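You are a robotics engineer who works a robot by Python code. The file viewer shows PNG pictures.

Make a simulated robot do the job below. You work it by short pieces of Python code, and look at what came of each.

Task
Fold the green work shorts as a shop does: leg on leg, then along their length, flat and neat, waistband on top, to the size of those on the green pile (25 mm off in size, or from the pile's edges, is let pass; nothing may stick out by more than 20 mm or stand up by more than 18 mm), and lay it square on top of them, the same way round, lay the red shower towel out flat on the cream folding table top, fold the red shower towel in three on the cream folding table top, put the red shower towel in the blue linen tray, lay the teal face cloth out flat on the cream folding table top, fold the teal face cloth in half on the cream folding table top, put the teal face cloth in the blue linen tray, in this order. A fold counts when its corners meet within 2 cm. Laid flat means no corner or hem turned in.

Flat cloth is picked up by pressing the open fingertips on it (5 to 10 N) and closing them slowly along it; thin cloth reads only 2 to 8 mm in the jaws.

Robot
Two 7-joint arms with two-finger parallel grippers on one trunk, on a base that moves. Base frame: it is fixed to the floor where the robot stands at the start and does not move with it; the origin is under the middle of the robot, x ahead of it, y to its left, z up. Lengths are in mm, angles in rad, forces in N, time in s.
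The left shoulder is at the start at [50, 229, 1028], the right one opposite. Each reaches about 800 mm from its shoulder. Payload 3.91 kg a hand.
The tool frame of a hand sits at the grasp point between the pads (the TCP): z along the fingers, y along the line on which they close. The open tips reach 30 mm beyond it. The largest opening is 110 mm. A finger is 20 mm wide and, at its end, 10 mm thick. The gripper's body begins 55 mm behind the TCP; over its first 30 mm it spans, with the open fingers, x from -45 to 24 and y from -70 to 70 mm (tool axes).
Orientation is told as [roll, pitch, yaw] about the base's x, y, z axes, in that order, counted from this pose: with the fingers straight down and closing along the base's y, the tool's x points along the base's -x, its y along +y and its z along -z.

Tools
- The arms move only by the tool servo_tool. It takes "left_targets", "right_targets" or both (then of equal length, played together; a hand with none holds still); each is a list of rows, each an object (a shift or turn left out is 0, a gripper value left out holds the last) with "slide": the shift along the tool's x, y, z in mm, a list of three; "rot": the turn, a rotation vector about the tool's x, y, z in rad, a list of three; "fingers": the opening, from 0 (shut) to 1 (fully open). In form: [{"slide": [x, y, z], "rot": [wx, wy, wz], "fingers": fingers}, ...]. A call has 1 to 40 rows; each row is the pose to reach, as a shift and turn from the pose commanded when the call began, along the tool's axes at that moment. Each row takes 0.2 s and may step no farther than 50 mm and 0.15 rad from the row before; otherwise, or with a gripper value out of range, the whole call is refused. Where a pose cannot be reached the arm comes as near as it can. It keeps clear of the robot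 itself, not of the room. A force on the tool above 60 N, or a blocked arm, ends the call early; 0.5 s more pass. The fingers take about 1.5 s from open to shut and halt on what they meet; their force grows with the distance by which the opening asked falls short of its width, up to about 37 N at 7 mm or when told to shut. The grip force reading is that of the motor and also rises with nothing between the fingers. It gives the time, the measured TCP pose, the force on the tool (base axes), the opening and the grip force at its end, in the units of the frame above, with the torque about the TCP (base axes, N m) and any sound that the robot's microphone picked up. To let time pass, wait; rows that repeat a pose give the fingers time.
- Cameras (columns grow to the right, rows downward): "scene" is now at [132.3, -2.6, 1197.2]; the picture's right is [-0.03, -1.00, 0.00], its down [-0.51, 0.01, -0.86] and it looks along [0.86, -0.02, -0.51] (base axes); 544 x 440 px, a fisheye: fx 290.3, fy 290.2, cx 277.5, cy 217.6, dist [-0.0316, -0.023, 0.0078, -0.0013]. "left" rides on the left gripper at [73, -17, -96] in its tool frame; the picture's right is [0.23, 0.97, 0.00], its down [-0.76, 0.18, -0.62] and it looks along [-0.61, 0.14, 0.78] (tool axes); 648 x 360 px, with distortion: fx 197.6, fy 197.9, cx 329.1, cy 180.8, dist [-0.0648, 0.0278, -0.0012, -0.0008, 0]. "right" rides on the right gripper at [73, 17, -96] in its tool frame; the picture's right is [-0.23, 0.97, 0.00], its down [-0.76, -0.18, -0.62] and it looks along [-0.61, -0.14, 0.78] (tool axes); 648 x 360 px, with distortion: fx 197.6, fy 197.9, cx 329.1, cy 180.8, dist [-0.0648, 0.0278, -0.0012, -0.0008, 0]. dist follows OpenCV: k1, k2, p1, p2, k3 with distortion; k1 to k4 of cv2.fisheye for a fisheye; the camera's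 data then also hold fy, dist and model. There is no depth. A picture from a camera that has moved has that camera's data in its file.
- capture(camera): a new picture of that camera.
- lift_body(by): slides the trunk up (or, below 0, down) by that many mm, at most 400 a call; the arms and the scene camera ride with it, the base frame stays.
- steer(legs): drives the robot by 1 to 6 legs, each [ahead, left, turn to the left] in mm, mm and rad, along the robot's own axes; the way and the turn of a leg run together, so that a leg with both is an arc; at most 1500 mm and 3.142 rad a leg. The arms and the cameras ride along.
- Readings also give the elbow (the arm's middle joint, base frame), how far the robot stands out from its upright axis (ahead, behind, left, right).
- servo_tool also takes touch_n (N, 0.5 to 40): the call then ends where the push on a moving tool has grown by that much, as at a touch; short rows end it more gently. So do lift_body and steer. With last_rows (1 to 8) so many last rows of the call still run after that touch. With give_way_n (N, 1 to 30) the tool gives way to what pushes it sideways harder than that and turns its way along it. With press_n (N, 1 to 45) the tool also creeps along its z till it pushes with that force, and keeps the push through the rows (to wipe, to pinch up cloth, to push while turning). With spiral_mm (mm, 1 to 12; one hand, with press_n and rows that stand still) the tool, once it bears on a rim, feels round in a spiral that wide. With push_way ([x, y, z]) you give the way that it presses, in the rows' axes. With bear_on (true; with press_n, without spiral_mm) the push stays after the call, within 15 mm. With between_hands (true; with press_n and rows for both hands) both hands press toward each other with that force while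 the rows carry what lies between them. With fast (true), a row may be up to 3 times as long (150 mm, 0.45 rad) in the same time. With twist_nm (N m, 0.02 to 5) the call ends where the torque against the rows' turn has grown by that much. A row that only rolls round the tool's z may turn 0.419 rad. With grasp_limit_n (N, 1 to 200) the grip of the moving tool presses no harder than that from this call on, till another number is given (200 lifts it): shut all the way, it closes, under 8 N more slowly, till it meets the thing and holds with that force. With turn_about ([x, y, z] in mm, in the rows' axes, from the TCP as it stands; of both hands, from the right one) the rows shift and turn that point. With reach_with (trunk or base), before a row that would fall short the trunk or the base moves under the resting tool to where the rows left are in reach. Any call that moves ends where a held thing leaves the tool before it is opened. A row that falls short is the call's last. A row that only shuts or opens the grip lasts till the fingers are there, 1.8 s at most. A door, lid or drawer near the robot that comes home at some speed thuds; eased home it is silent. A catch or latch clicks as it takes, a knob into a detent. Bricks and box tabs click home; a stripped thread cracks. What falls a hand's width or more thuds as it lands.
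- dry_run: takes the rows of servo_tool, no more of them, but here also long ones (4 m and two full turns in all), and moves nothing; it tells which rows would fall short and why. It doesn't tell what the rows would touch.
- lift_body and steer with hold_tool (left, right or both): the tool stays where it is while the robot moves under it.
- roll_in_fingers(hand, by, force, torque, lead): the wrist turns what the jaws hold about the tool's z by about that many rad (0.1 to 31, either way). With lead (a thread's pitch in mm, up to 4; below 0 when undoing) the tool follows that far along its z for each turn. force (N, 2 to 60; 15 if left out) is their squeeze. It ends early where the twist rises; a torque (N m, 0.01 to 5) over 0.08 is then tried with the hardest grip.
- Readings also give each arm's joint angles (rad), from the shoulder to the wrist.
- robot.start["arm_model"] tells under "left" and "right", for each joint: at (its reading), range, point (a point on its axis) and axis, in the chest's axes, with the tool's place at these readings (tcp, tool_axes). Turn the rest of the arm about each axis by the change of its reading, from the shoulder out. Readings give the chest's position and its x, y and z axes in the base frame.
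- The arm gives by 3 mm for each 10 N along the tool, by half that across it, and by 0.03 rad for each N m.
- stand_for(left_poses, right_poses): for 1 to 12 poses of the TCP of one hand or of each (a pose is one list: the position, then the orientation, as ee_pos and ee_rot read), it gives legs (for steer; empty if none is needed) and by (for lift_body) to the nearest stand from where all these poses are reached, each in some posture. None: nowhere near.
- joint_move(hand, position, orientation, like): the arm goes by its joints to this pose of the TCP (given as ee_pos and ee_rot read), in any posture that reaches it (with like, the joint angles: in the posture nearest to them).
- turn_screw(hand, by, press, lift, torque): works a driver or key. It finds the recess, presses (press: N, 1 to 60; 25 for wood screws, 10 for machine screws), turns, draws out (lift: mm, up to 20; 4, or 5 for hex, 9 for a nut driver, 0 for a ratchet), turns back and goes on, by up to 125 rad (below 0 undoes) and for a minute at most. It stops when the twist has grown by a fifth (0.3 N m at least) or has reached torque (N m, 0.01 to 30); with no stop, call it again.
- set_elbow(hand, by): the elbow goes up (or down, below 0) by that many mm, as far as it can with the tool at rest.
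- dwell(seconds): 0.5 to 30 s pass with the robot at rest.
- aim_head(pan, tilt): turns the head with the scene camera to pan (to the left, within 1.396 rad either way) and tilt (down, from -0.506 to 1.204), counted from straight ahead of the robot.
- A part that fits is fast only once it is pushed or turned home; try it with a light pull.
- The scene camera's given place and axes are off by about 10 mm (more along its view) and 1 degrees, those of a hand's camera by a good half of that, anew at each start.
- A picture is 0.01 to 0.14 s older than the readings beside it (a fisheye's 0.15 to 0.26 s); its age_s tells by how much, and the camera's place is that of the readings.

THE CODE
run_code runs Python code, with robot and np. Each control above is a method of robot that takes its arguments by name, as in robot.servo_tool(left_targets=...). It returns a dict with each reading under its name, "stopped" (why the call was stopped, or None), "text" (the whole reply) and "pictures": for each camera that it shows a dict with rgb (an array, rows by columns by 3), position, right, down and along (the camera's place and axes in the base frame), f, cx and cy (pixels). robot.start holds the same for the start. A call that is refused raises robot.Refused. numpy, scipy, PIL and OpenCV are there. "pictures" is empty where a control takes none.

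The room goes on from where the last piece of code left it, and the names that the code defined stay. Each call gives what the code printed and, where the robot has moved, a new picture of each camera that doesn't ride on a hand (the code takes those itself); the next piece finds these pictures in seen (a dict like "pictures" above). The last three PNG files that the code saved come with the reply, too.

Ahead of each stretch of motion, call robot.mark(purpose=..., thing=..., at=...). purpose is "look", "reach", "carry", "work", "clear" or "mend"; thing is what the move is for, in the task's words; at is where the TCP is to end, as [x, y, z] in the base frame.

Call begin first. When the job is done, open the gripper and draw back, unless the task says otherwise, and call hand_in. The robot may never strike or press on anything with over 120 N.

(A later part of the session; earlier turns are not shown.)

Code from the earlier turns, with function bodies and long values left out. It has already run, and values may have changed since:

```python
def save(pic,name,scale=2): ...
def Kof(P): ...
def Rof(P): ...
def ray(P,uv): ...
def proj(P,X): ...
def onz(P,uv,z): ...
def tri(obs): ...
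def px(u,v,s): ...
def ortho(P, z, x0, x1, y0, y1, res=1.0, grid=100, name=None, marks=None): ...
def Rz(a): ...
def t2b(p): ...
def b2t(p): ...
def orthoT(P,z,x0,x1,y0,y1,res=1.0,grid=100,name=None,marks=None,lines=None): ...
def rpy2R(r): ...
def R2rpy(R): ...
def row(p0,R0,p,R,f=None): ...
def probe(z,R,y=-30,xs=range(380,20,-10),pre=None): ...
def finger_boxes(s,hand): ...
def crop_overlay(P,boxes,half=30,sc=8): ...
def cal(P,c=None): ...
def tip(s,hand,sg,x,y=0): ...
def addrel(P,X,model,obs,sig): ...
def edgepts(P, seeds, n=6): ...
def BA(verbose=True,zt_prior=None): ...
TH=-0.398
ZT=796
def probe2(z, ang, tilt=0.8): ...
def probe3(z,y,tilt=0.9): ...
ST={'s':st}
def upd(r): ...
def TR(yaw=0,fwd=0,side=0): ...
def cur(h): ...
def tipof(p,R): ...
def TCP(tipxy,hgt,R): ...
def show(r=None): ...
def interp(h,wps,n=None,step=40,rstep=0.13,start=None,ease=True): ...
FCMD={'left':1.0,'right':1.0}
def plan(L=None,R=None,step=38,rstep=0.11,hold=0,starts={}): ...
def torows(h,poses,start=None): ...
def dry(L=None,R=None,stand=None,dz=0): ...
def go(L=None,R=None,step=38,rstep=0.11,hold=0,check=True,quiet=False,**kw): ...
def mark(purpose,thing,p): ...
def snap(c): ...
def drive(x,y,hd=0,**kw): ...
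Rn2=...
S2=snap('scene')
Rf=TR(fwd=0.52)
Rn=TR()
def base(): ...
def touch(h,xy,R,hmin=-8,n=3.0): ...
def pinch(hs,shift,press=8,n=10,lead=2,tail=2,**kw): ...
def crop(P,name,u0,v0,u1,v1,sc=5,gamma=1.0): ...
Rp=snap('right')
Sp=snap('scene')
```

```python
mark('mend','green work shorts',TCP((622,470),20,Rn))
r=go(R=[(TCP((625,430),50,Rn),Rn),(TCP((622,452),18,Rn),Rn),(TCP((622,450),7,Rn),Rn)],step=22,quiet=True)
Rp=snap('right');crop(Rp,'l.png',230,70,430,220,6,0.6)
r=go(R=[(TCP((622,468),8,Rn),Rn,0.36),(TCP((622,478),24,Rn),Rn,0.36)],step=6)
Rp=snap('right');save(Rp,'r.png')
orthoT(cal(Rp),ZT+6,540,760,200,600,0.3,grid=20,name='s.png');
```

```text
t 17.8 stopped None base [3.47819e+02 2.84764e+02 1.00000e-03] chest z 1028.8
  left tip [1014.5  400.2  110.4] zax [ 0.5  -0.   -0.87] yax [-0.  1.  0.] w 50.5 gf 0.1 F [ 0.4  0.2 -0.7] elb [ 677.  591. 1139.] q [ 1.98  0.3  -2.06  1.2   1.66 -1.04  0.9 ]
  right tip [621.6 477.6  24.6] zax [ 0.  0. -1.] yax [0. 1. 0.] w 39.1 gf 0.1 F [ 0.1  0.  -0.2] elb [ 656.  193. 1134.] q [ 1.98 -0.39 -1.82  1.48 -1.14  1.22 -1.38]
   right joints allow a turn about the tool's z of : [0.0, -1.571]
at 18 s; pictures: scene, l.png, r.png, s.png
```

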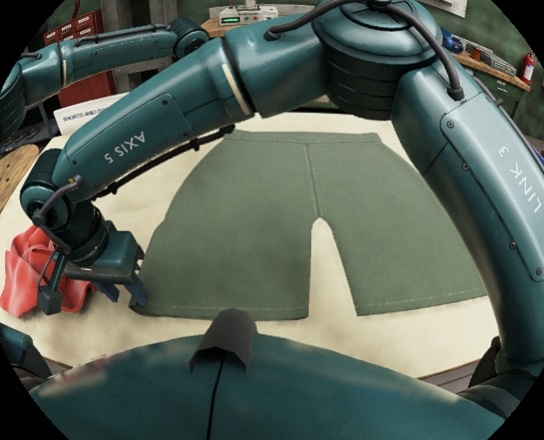

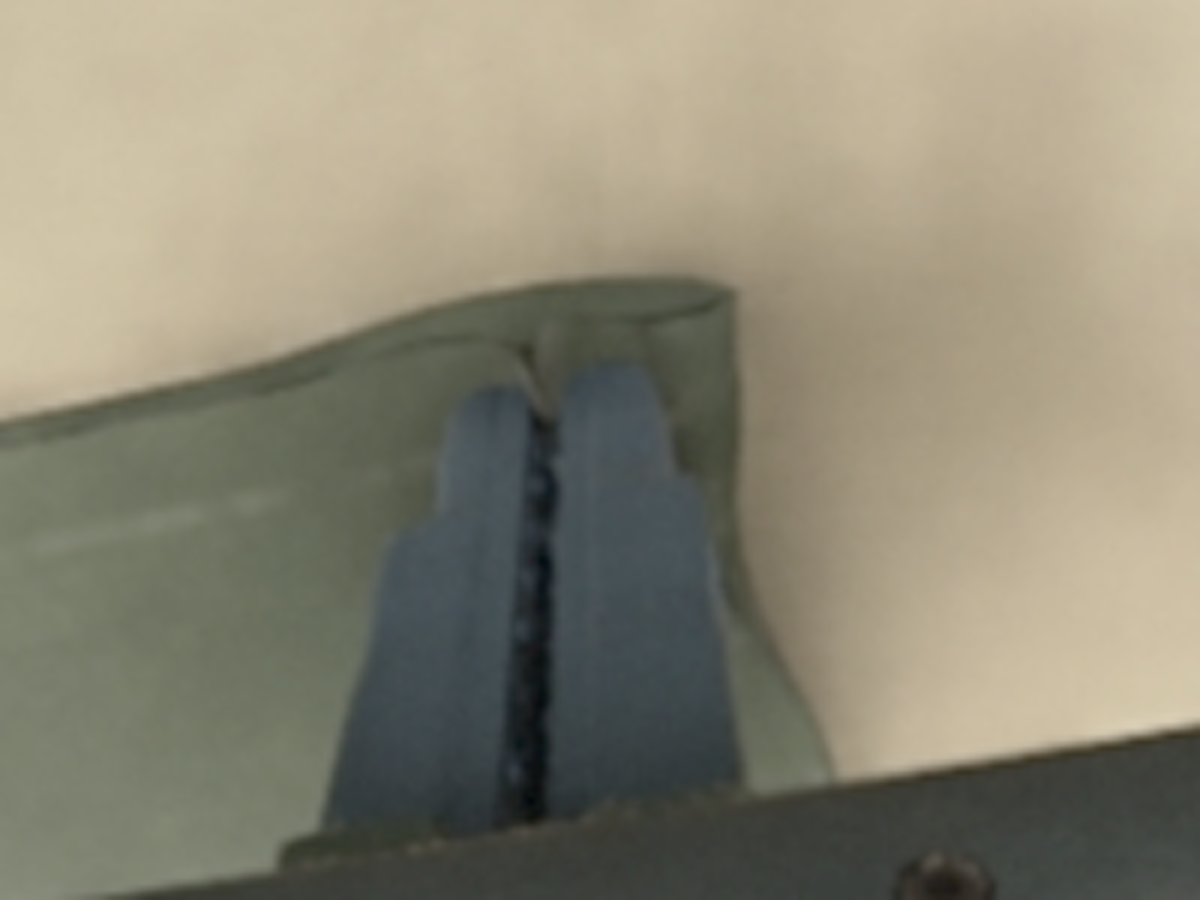

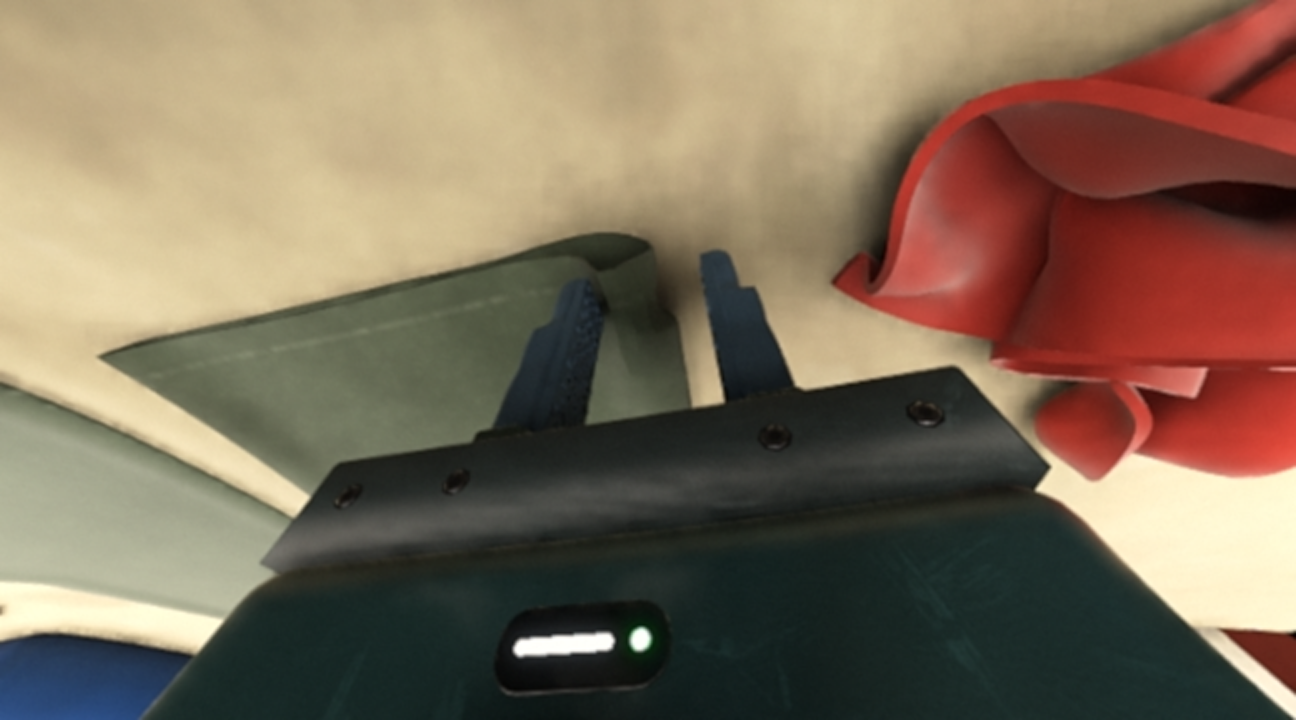

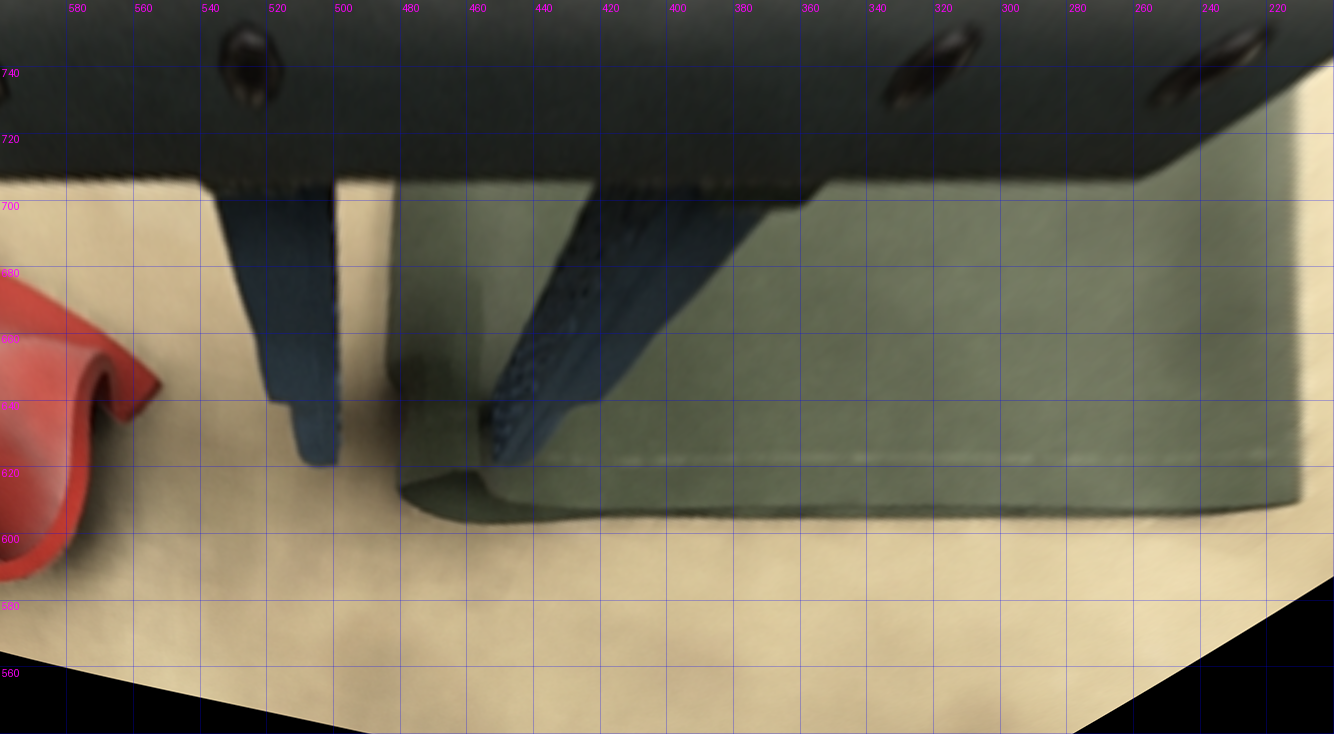

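```python
Rn1=TR(side=-0.06)
mark('mend','green work shorts',TCP((624,455),4,Rn1))
r=go(R=[(TCP((624,470),14,Rn1),Rn1)],step=12,quiet=True)
r=touch('right',(624,470),Rn1)
Rp=snap('right');crop(Rp,'l.png',230,70,430,220,6,0.6)
r=pinch(['right'],[(0,-14,0)],press=6,n=8,lead=2,tail=4)
Rp=snap('right');crop(Rp,'r.png',230,70,430,220,6,0.6)
```

```text
t 20.0 stopped stopped in row 3 (right hand): the force on the tool changed by as much as was asked; the commanded pose now lies on the row's line, as far along as the tool got base [3.47765e+02 2.84633e+02 1.00000e-03] chest z 1029.0
  left tip [1014.4  400.2  110.3] zax [ 0.5  -0.   -0.87] yax [-0.  1.  0.] w 50.5 gf 0.0 F [ 0.2 -0.1 -0.5] elb [ 677.  591. 1139.] q [ 1.98  0.3  -2.06  1.2   1.66 -1.04  0.9 ]
  right tip [623.6 470.3   4.5] zax [ 0.   -0.06 -1.  ] yax [-0.01  1.   -0.06] w 39.1 gf 0.1 F [-0.   0.3  1. ] elb [ 664.  199. 1106.] q [ 1.87 -0.41 -1.81  1.45 -1.23  1.32 -1.38]
   right joints allow a turn about the tool's z of : [4.363, -1.571]
   stopped in row 3 (right hand) : the force on the tool changed by as much as was asked; the commanded pose now lies on the row's line, as far along as the tool got
t 22.9 stopped None base [3.47727e+02 2.84725e+02 1.00000e-03] chest z 1029.1
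  left tip [1014.5  400.1  110.4] zax [ 0.5  -0.   -0.87] yax [ 0.  1. -0.] w 50.5 gf 0.0 F [ 0.5 -0.1 -0.6] elb [ 677.  591. 1139.] q [ 1.98  0.3  -2.06  1.2   1.66 -1.04  0.9 ]
  right tip [625.3 457.5   4.6] zax [ 0.   -0.05 -1.  ] yax [ 0.    1.   -0.05] w 4.6 gf 5.5 F [1.3 3.3 6.4] elb [ 669.  186. 1110.] q [ 1.88 -0.36 -1.82  1.52 -1.24  1.3  -1.35]
   left_mean force : [0.16, -0.21, -0.48]
   right_mean force : [2.77, 2.57, 5.6]
   right joints allow a turn about the tool's z of : [1.047, -1.571]
at 23 s; pictures: scene, l.png, r.png
```

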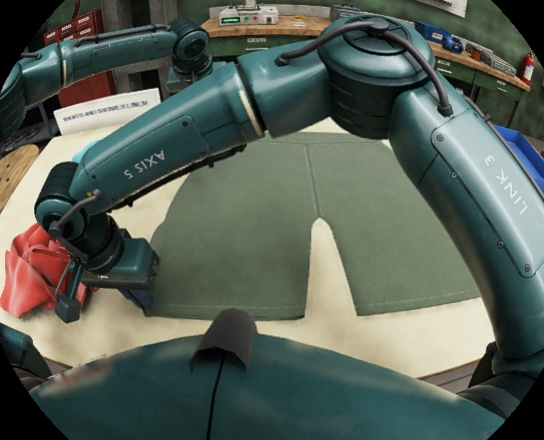

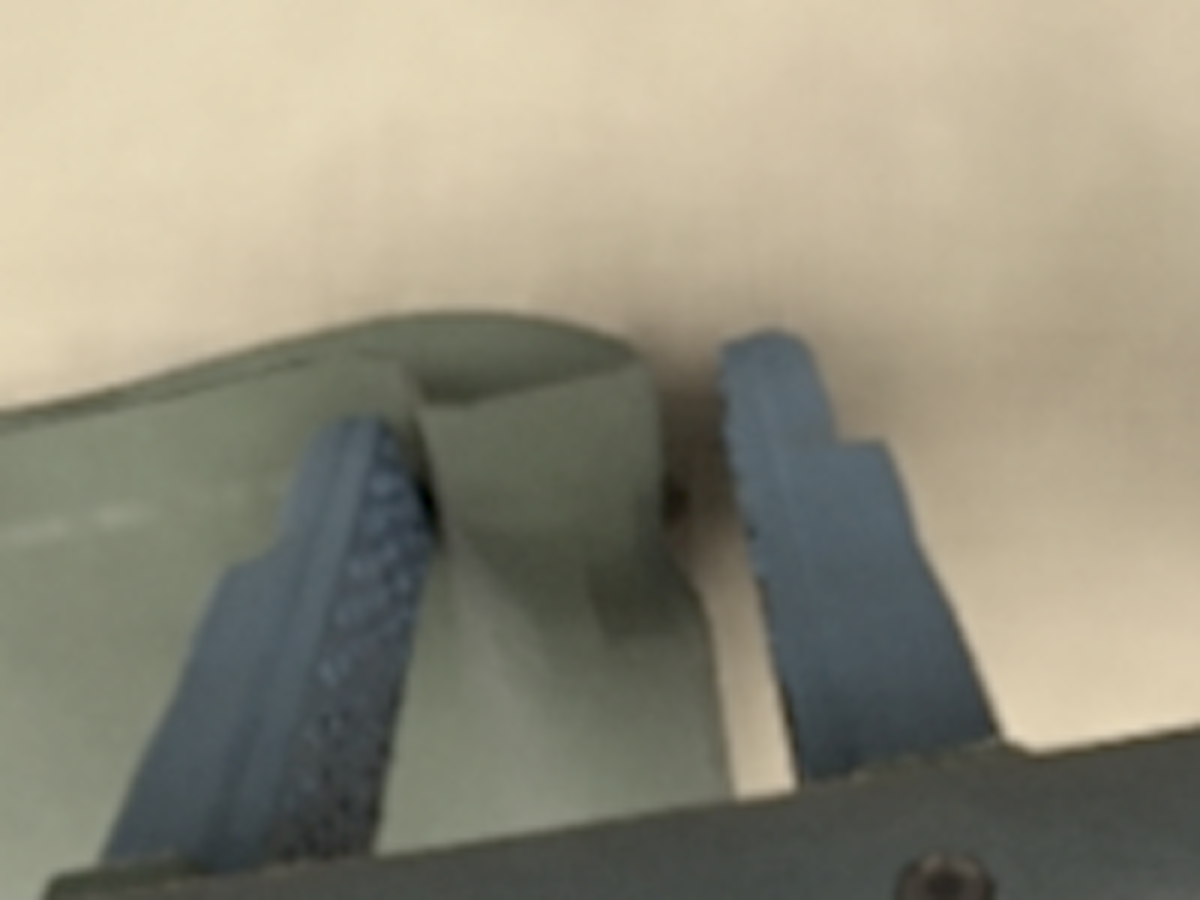

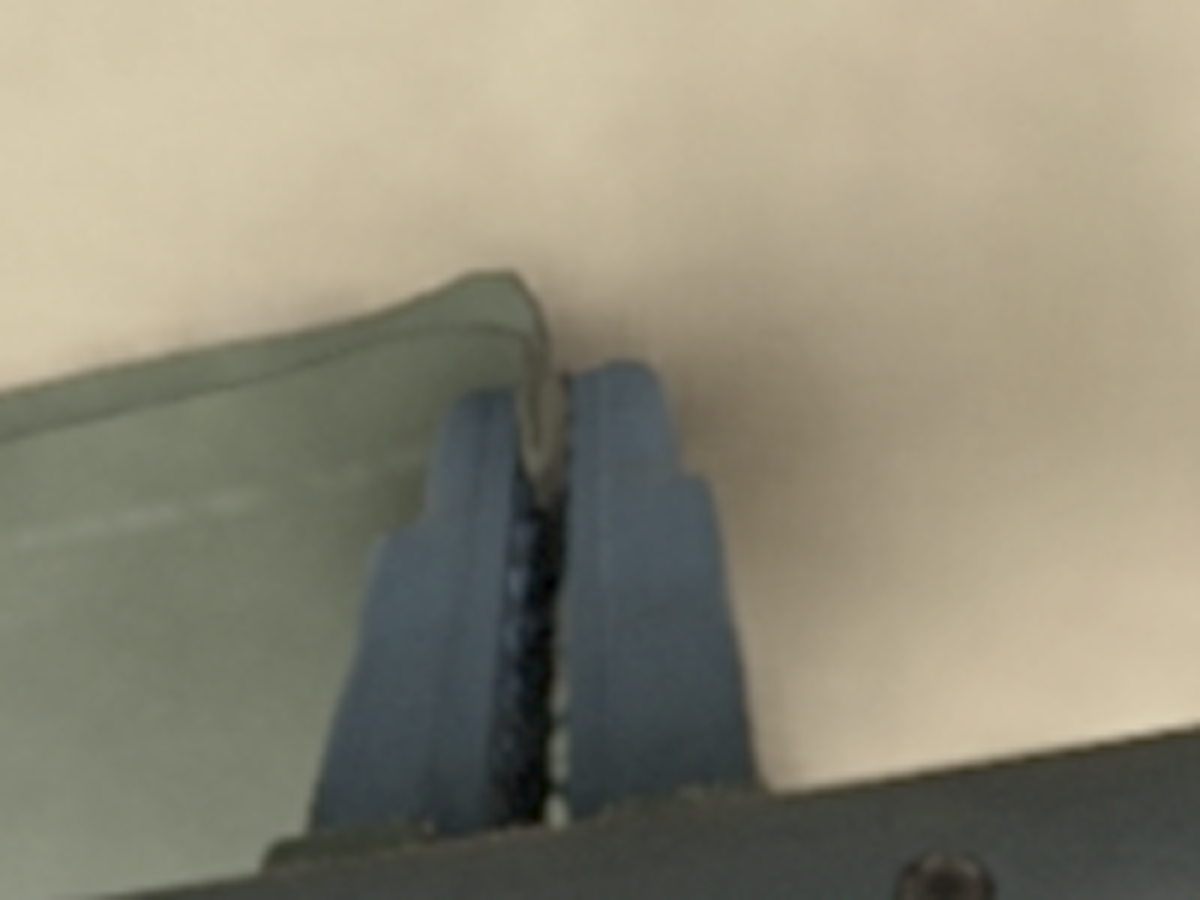

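```python
mark('work','green work shorts',TCP((630,385),80,Rn))
r=go(R=[(TCP((625,452),28,Rn1),Rn1),(TCP((630,385),80,Rn),Rn)],step=25,quiet=True)
Rf1=TR(fwd=0.52,side=-0.06)
mark('reach','green work shorts',TCP((1052,366),32,Rf1))
r=go(L=[(TCP((1052,366),32,Rf1),Rf1,0.42)],step=25)
Rp=snap('right');save(Rp,'r.png');Lp=snap('left');save(Lp,'l.png')
orthoT(cal(Lp),ZT+10,950,1130,250,470,0.25,grid=20,name='s.png');
```

```text
t 25.8 stopped None base [3.47819e+02 2.84764e+02 1.00000e-03] chest z 1029.1
  left tip [1051.5  366.    32.1] zax [ 0.5  -0.05 -0.86] yax [-0.    1.   -0.06] w 47.5 gf 0.0 F [ 0.3  0.5 -0.5] elb [ 703.  548. 1077.] q [ 1.75  0.16 -2.03  0.94  1.62 -0.93  0.86]
  right tip [628.9 384.1  77.9] zax [ 0.   -0.01 -1.  ] yax [-0.    1.   -0.01] w 2.6 gf 37.0 F [ 0.1  0.2 -0.1] elb [ 681.   96. 1153.] q [ 1.99 -0.06 -1.68  1.81 -1.19  1.36 -1.33]
   left joints allow a turn about the tool's z of : [3.84, -2.094]
at 26 s; pictures: scene, r.png, l.png, s.png
```

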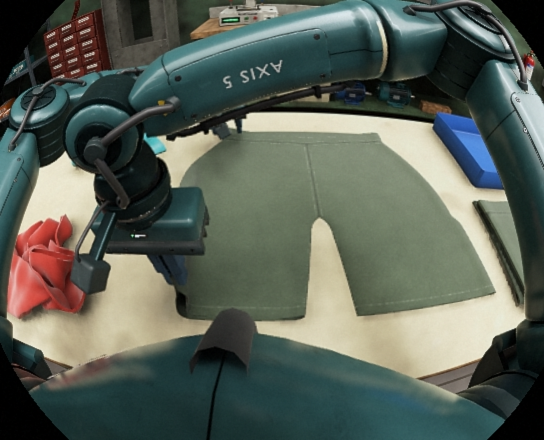

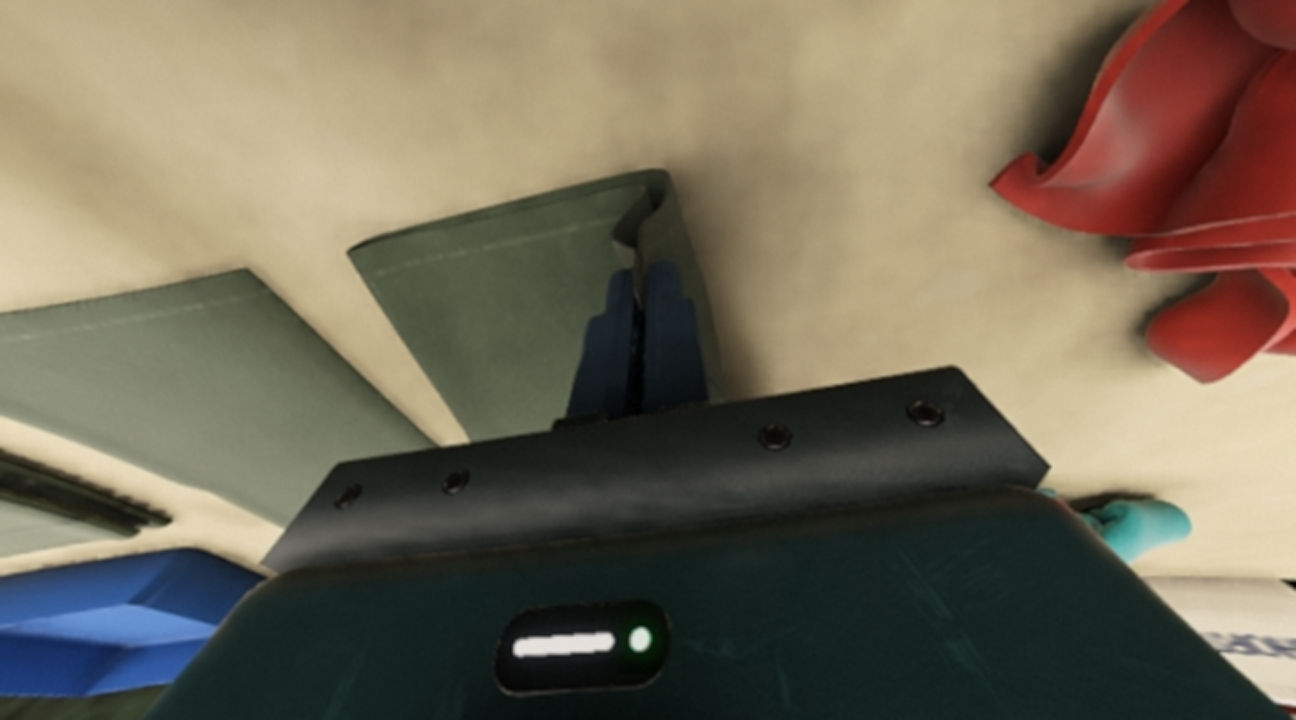

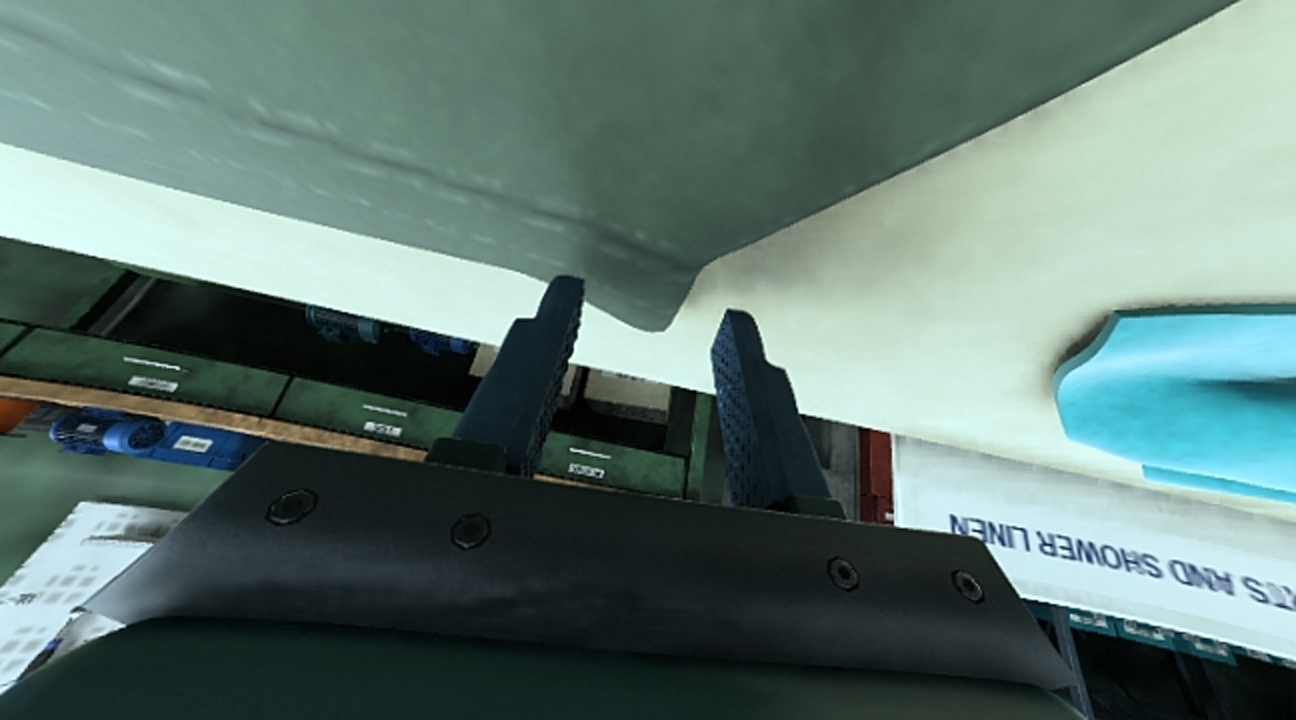

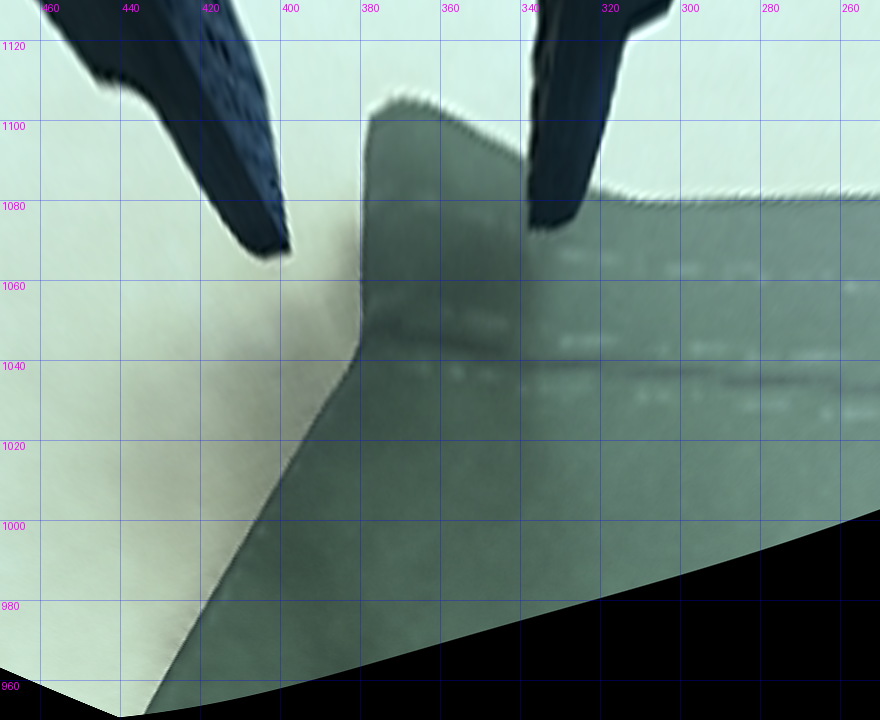

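```python
mark('reach','green work shorts',TCP((1060,350),8,Rf1))
r=go(L=[(TCP((1060,365),20,Rf1),Rf1)],step=12,quiet=True)
r=touch('left',(1060,365),Rf1,hmin=-4)
Lp=snap('left');crop(Lp,'s.png',230,70,430,220,6,0.7)
r=pinch(['left'],[(0,-15,0)],press=6,n=9,lead=2,tail=3)
Lp=snap('left');crop(Lp,'l.png',230,70,430,220,6,0.7)
```

```text
t 27.9 stopped stopped in row 3 (left hand): the force on the tool changed by as much as was asked; the commanded pose now lies on the row's line, as far along as the tool got base [3.47727e+02 2.84725e+02 1.00000e-03] chest z 1029.0
  left tip [1060.7  365.    13.5] zax [ 0.5  -0.05 -0.87] yax [ 0.    1.   -0.06] w 47.5 gf 0.1 F [-0.2  0.1  0.7] elb [ 705.  537. 1063.] q [ 1.71  0.13 -2.04  0.85  1.65 -0.9   0.8 ]
  right tip [628.9 384.   77.8] zax [ 0.   -0.01 -1.  ] yax [-0.    1.   -0.01] w 2.6 gf 37.1 F [ 0.6  0.1 -0.3] elb [ 681.   96. 1153.] q [ 1.99 -0.06 -1.68  1.81 -1.19  1.36 -1.33]
   left joints allow a turn about the tool's z of : [3.665, -2.269]
   stopped in row 3 (left hand) : the force on the tool changed by as much as was asked; the commanded pose now lies on the row's line, as far along as the tool got
t 30.8 stopped None base [3.47125e+02 2.85123e+02 1.00000e-03] chest z 1029.0
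  left tip [1060.9  353.1   14.3] zax [ 0.5  -0.04 -0.86] yax [-0.01  1.   -0.05] w 5.3 gf 9.0 F [-1.2  5.4  6.2] elb [ 705.  526. 1060.] q [ 1.7   0.09 -2.03  0.82  1.64 -0.92  0.82]
  right tip [628.5 384.3  78.1] zax [ 0.   -0.01 -1.  ] yax [-0.    1.   -0.01] w 2.6 gf 37.1 F [ 0.5  0.  -0.1] elb [ 681.   96. 1153.] q [ 1.99 -0.06 -1.68  1.81 -1.19  1.36 -1.33]
   left_mean force : [0.85, 5.32, 6.12]
   right_mean force : [0.46, -0.19, -0.23]
   left joints allow a turn about the tool's z of : [3.665, -2.094]
at 31 s; pictures: scene, s.png, l.png
```

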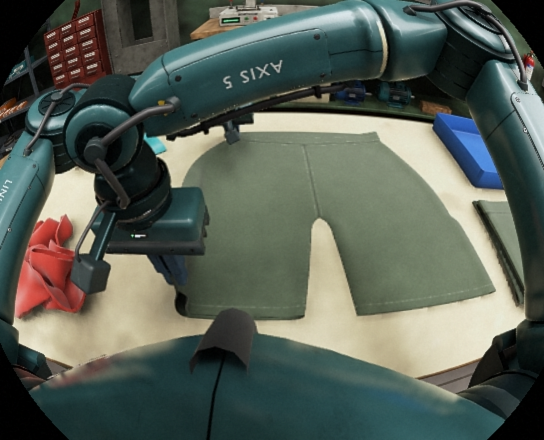

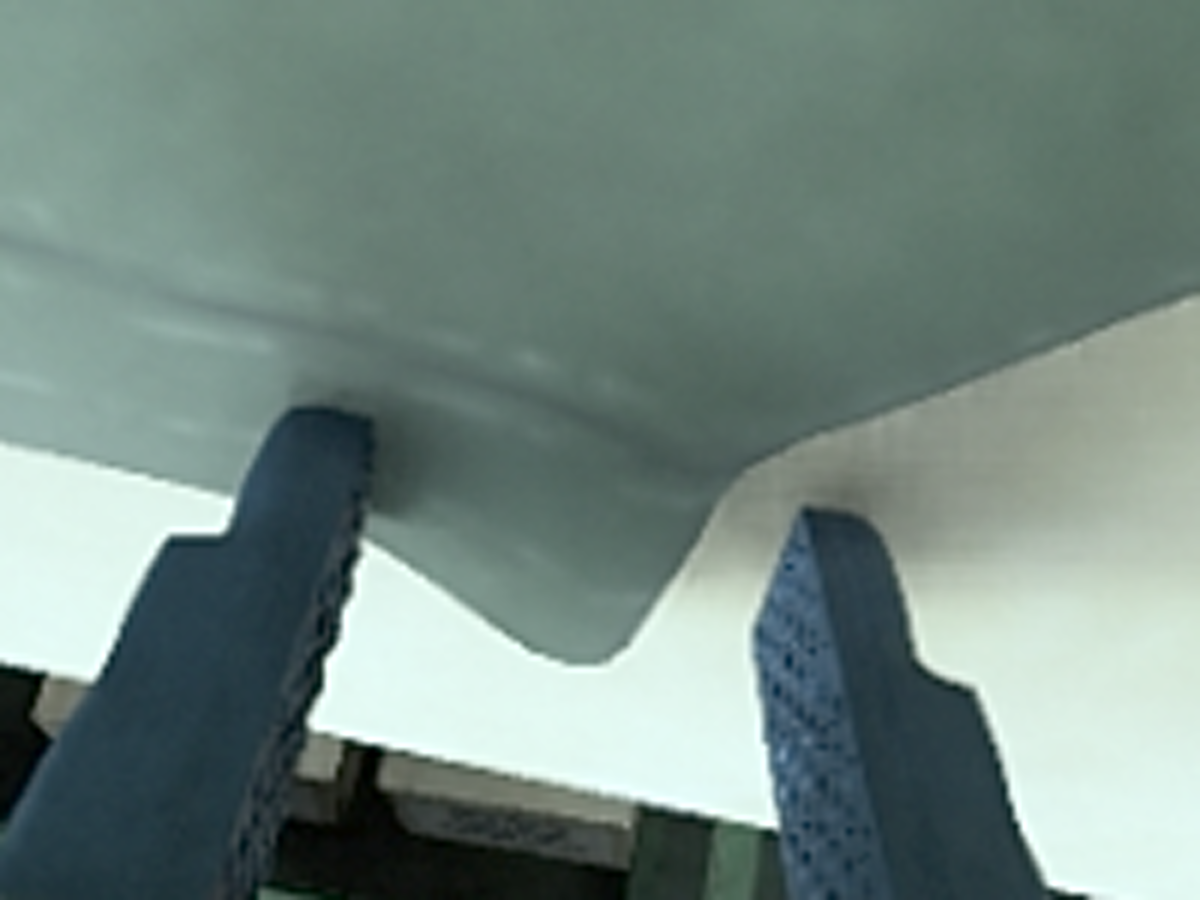

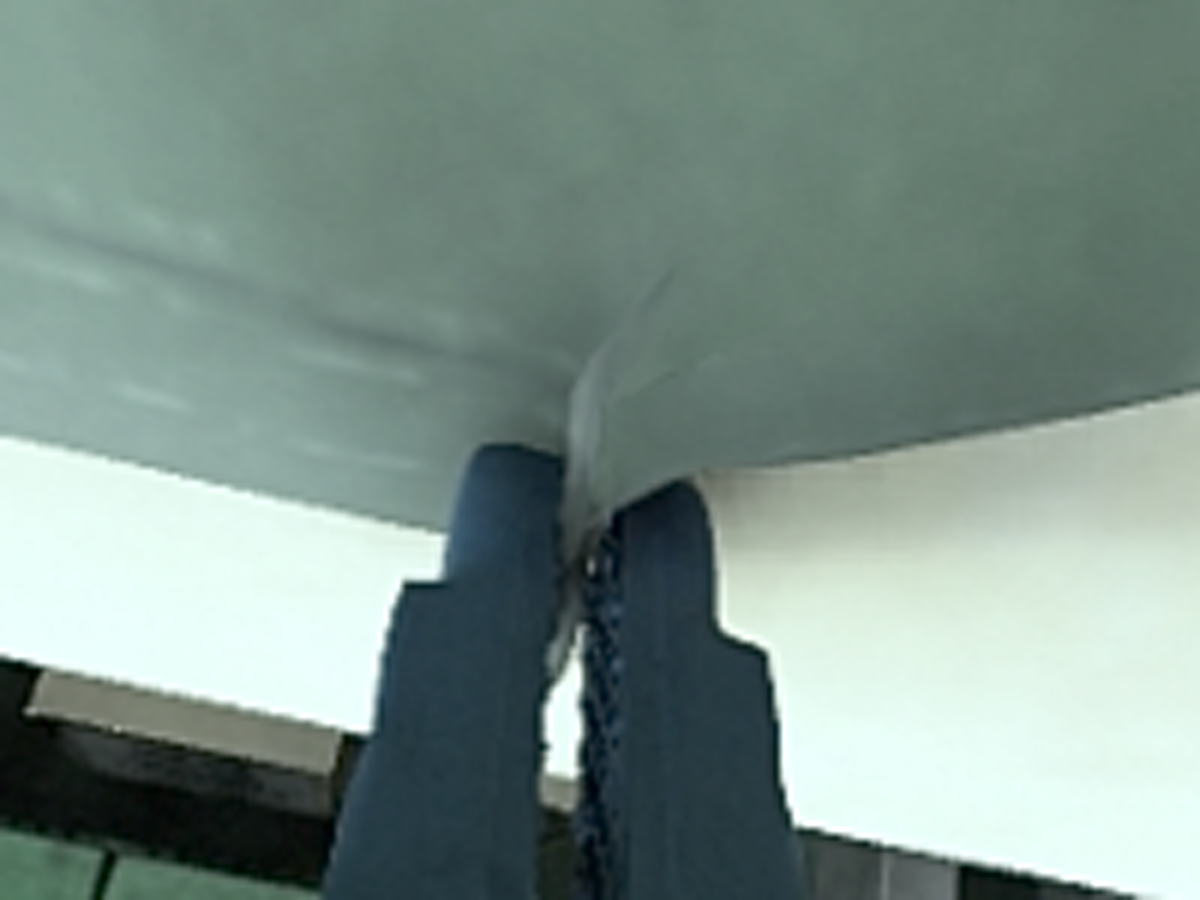

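```python
for Bs in((348,-30,0),(358,-30,0),(358,-80,0)):
    for fw,sd in((0.52,0.0),(0.55,0.25),(0.62,0.25),(0.65,0.4),(0.7,0.55)):
        Rf2=TR(fwd=fw,side=sd);Rm=TR(fwd=fw)
        t=dry(L=[(TCP((1058,Bs[1]+55),60,Rm),Rm),(TCP((1060,13),16,Rf2),Rf2)],R=[(TCP((630,Bs[1]+5),150,Rn),Rn),(TCP((625,-91),14,Rn2),Rn2)],stand=Bs)
        print(Bs,fw,sd,t[:130])
```

```text
(348, -30, 0) 0.52 0.0 every row is in reach
(348, -30, 0) 0.55 0.25 every row is in reach
(348, -30, 0) 0.62 0.25 every row is in reach
(348, -30, 0) 0.65 0.4 every row is in reach
(348, -30, 0) 0.7 0.55 every row is in reach
(358, -30, 0) 0.52 0.0 every row is in reach
(358, -30, 0) 0.55 0.25 every row is in reach
(358, -30, 0) 0.62 0.25 every row is in reach
(358, -30, 0) 0.65 0.4 every row is in reach
(358, -30, 0) 0.7 0.55 every row is in reach
(358, -80, 0) 0.52 0.0 every row is in reach
(358, -80, 0) 0.55 0.25 every row is in reach
(358, -80, 0) 0.62 0.25 every row is in reach
(358, -80, 0) 0.65 0.4 every row is in reach
(358, -80, 0) 0.7 0.55 every row is in reach
at 31 s; pictures: scene
```

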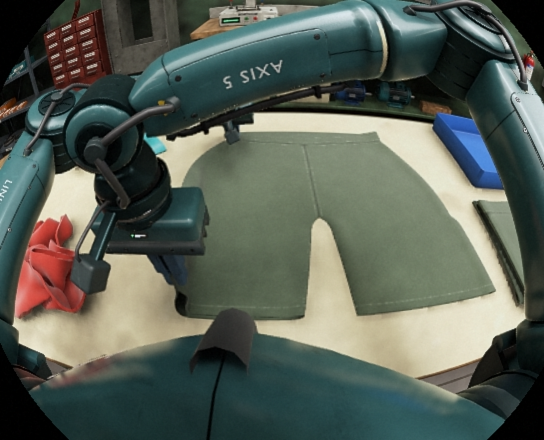

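```python
Rm=TR(fwd=0.55);Rf2=TR(fwd=0.62,side=0.35)
t=dry(L=[(TCP((1058,35),75,Rm),Rm),(TCP((1060,13),16,Rf2),Rf2)],R=[(TCP((630,0),165,Rn),Rn),(TCP((625,-91),14,Rn2),Rn2)],stand=(348,-10,0));print(t)
assert 'short' not in t
mark('work','green work shorts',TCP((1058,35),75,Rm))
r=go(L=[(TCP((1059,346),42,Rf),Rf),(TCP((1058,330),75,Rm),Rm)],R=[(TCP((629,350),125,Rn),Rn),(TCP((630,295),165,Rn),Rn)],step=25)
Sp=snap('scene');save(Sp,'s.png',2);Lp=snap('left');save(Lp,'l.png');Rp=snap('right');save(Rp,'r.png')
```

```text
every row is in reach
t 32.5 stopped None base [3.47727e+02 2.84725e+02 1.00000e-03] chest z 1028.2
  left tip [1057.8  327.7   71.8] zax [ 0.52 -0.01 -0.86] yax [ 0.    1.   -0.01] w 3.8 gf 3.6 F [ 0.2  0.5 -0.5] elb [ 702.  505. 1086.] q [ 1.78  0.03 -1.99  0.8   1.63 -1.03  0.82]
  right tip [630.2 294.9 165.2] zax [-0. -0. -1.] yax [-0.  1. -0.] w 2.6 gf 36.9 F [ 0.5  0.4 -0.4] elb [ 660.   -4. 1185.] q [ 2.11  0.26 -1.53  1.99 -1.02  1.52 -1.42]
   left joints allow a turn about the tool's z of : [3.665, -2.094]
   right joints allow a turn about the tool's z of : [4.014, -1.745]
at 33 s; pictures: scene, s.png, l.png, r.png
```

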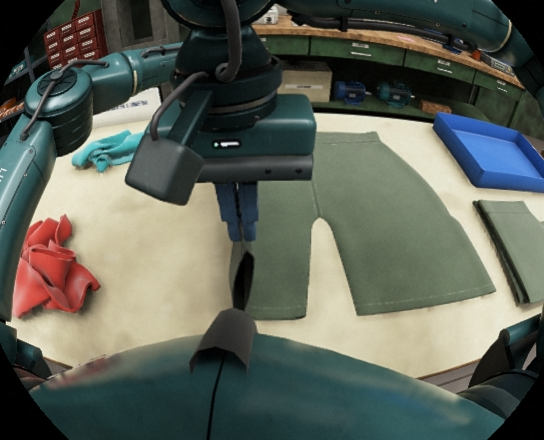

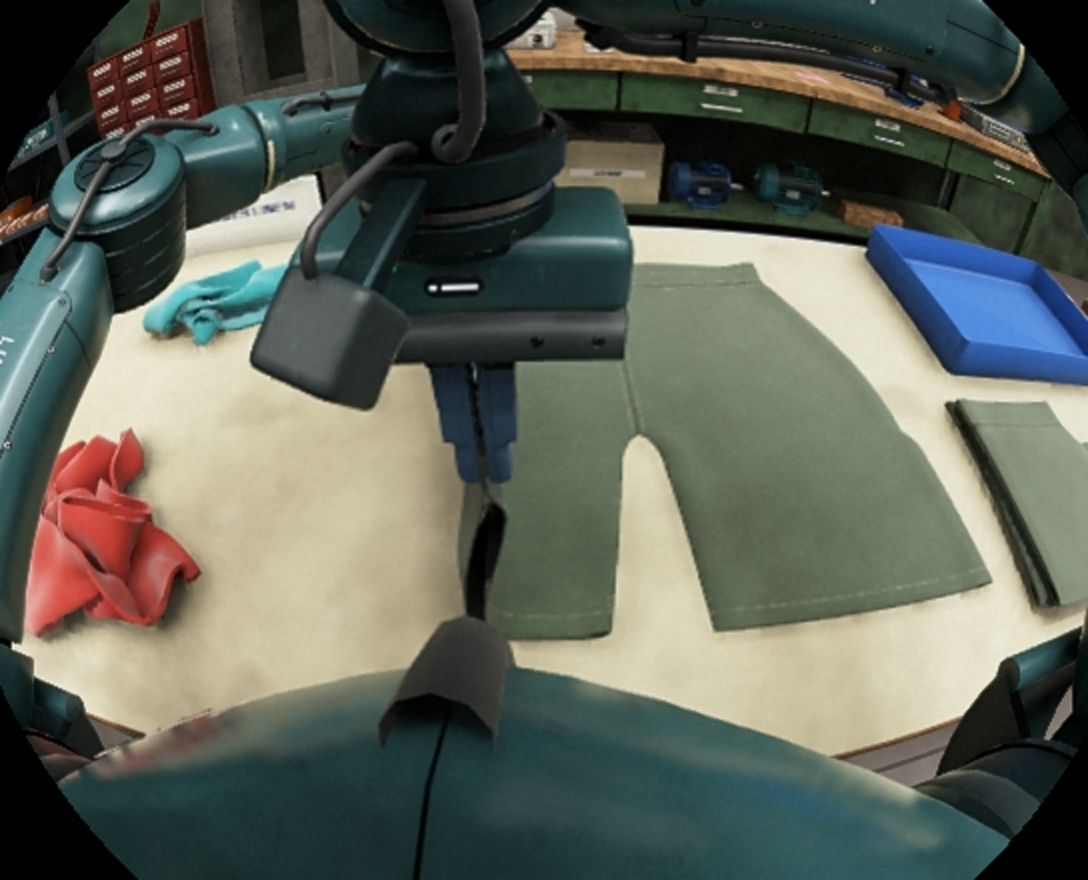

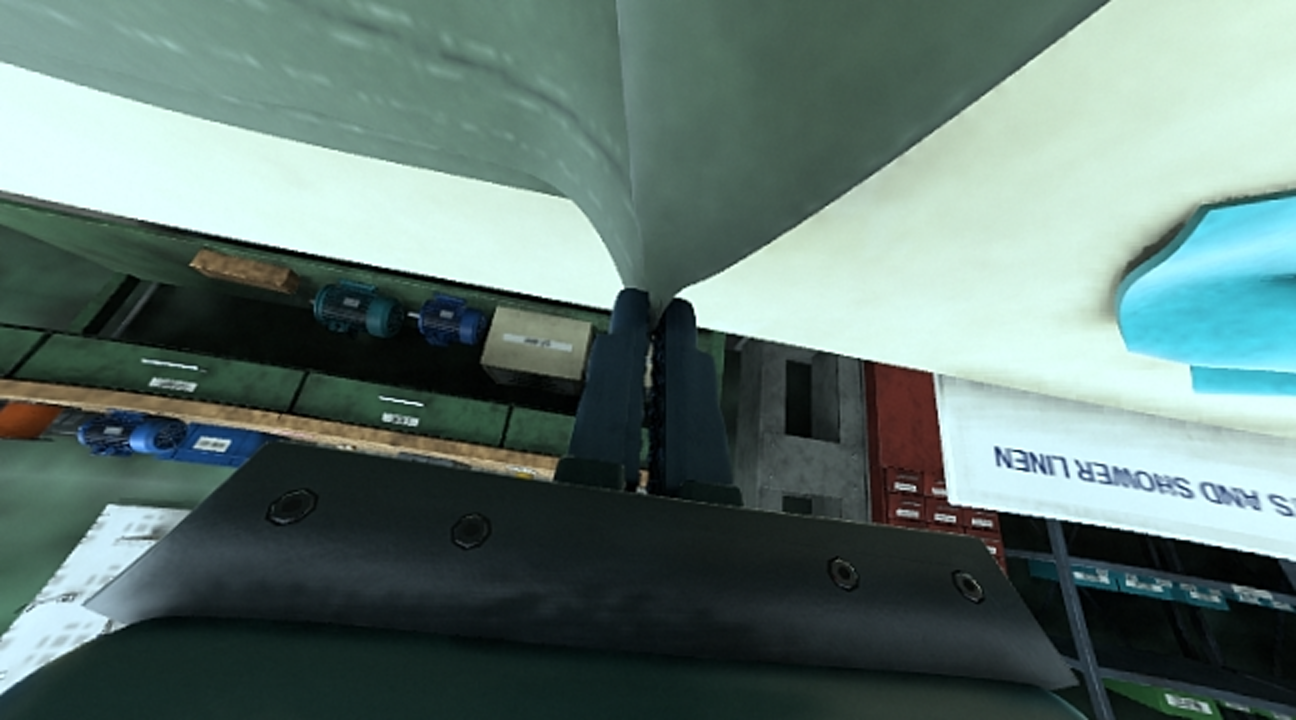

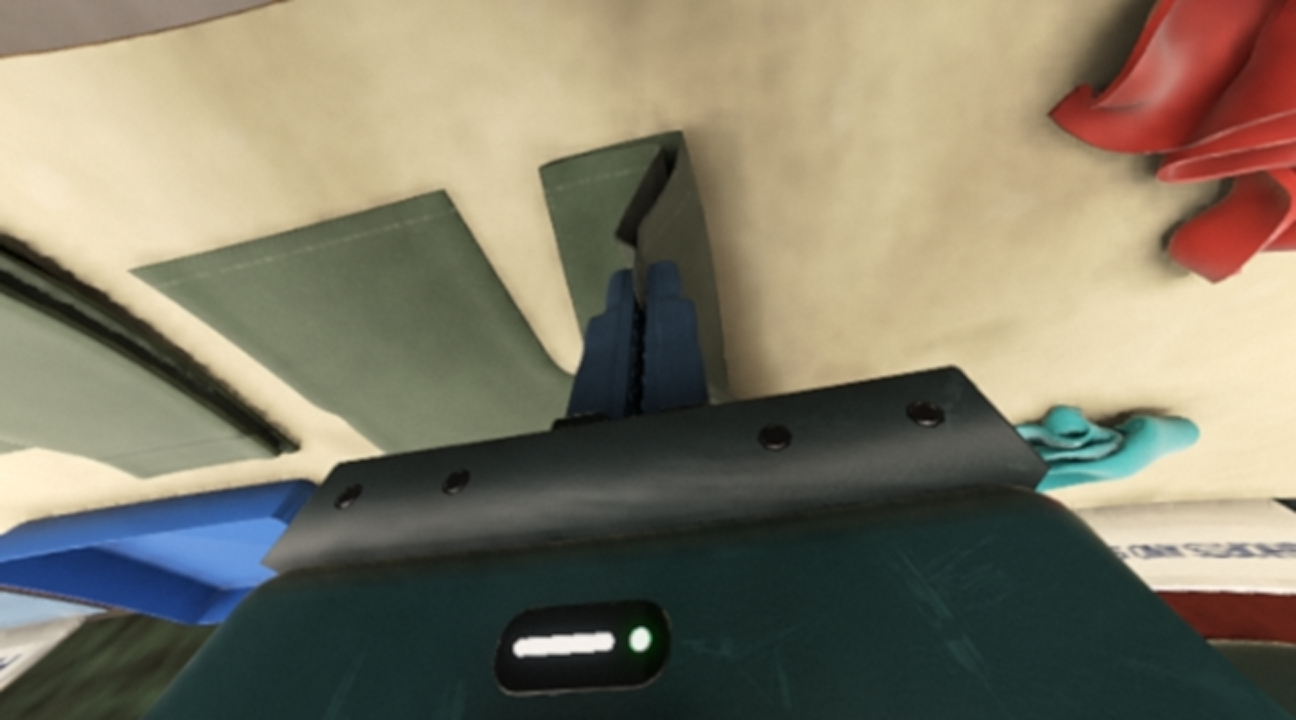

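```python
r=upd(robot.servo_tool(left_targets=[{'slide':[0,0,0],'rot':[0,0,0],'fingers':0.0}]));show()
```

```text
t 34.1 stopped None base [3.47673e+02 2.84594e+02 1.00000e-03] chest z 1028.2
  left tip [1057.9  328.    71.6] zax [ 0.52 -0.01 -0.86] yax [ 0.    1.   -0.01] w 3.8 gf 3.7 F [-0.   0.3 -0.6] elb [ 701.  507. 1086.] q [ 1.78  0.03 -1.99  0.8   1.63 -1.03  0.82]
  right tip [630.6 294.7 164.9] zax [-0. -0. -1.] yax [-0.  1. -0.] w 2.6 gf 37.2 F [ 0.6  0.  -0.4] elb [ 660.   -4. 1185.] q [ 2.11  0.26 -1.53  1.99 -1.02  1.52 -1.42]
   left_mean force : [0.16, 0.35, -0.62]
   right_mean force : [0.52, -0.09, -0.41]
   left joints allow a turn about the tool's z of : [3.665, -2.094]
at 34 s; pictures: scene
```

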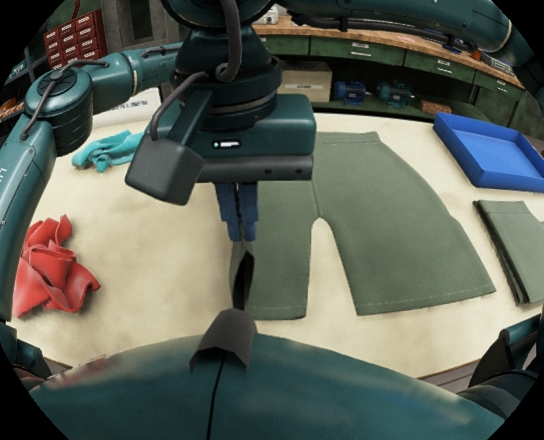

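```python
r=upd(robot.servo_tool(left_targets=[{'slide':[0,0,0],'rot':[0,0,0],'fingers':0.0}],grasp_limit_n=34));show();print(r['text'][:300])
Lp=snap('left');crop(Lp,'l.png',230,70,430,220,6,0.7)
```

```text
t 34.5 stopped None base [3.47673e+02 2.84594e+02 1.00000e-03] chest z 1028.2
  left tip [1057.9  327.9   71.6] zax [ 0.52 -0.01 -0.86] yax [ 0.    1.   -0.01] w 3.8 gf 3.6 F [ 0.1  0.5 -0.6] elb [ 701.  507. 1086.] q [ 1.78  0.03 -1.99  0.8   1.63 -1.03  0.82]
  right tip [630.6 294.7 164.9] zax [-0. -0. -1.] yax [-0.  1. -0.] w 2.6 gf 36.5 F [ 0.6  0.1 -0.4] elb [ 660.   -4. 1185.] q [ 2.11  0.26 -1.53  1.99 -1.02  1.52 -1.42]
   left_mean force : [0.15, 0.37, -0.59]
   right_mean force : [0.53, -0.09, -0.39]
   left joints allow a turn about the tool's z of : [3.665, -2.094]
time: 34.5
left_ee_pos: [1088.1, -101.4, 893.3]
left_ee_rot: [-0.014, -0.543, -0.395]
left_force: [0.3, 0.4, -0.6]
left_mean force: [0.15, 0.37, -0.59]
left_ft_torque: [-0.01, 0.08, -0.04]
left_gripper_width: 3.8
left_gripper_force: 3.6
left_joint angles: [1.785, 0.03, -1.986, 0.796, 1.632, -1.031,
at 35 s; pictures: scene, l.png
```

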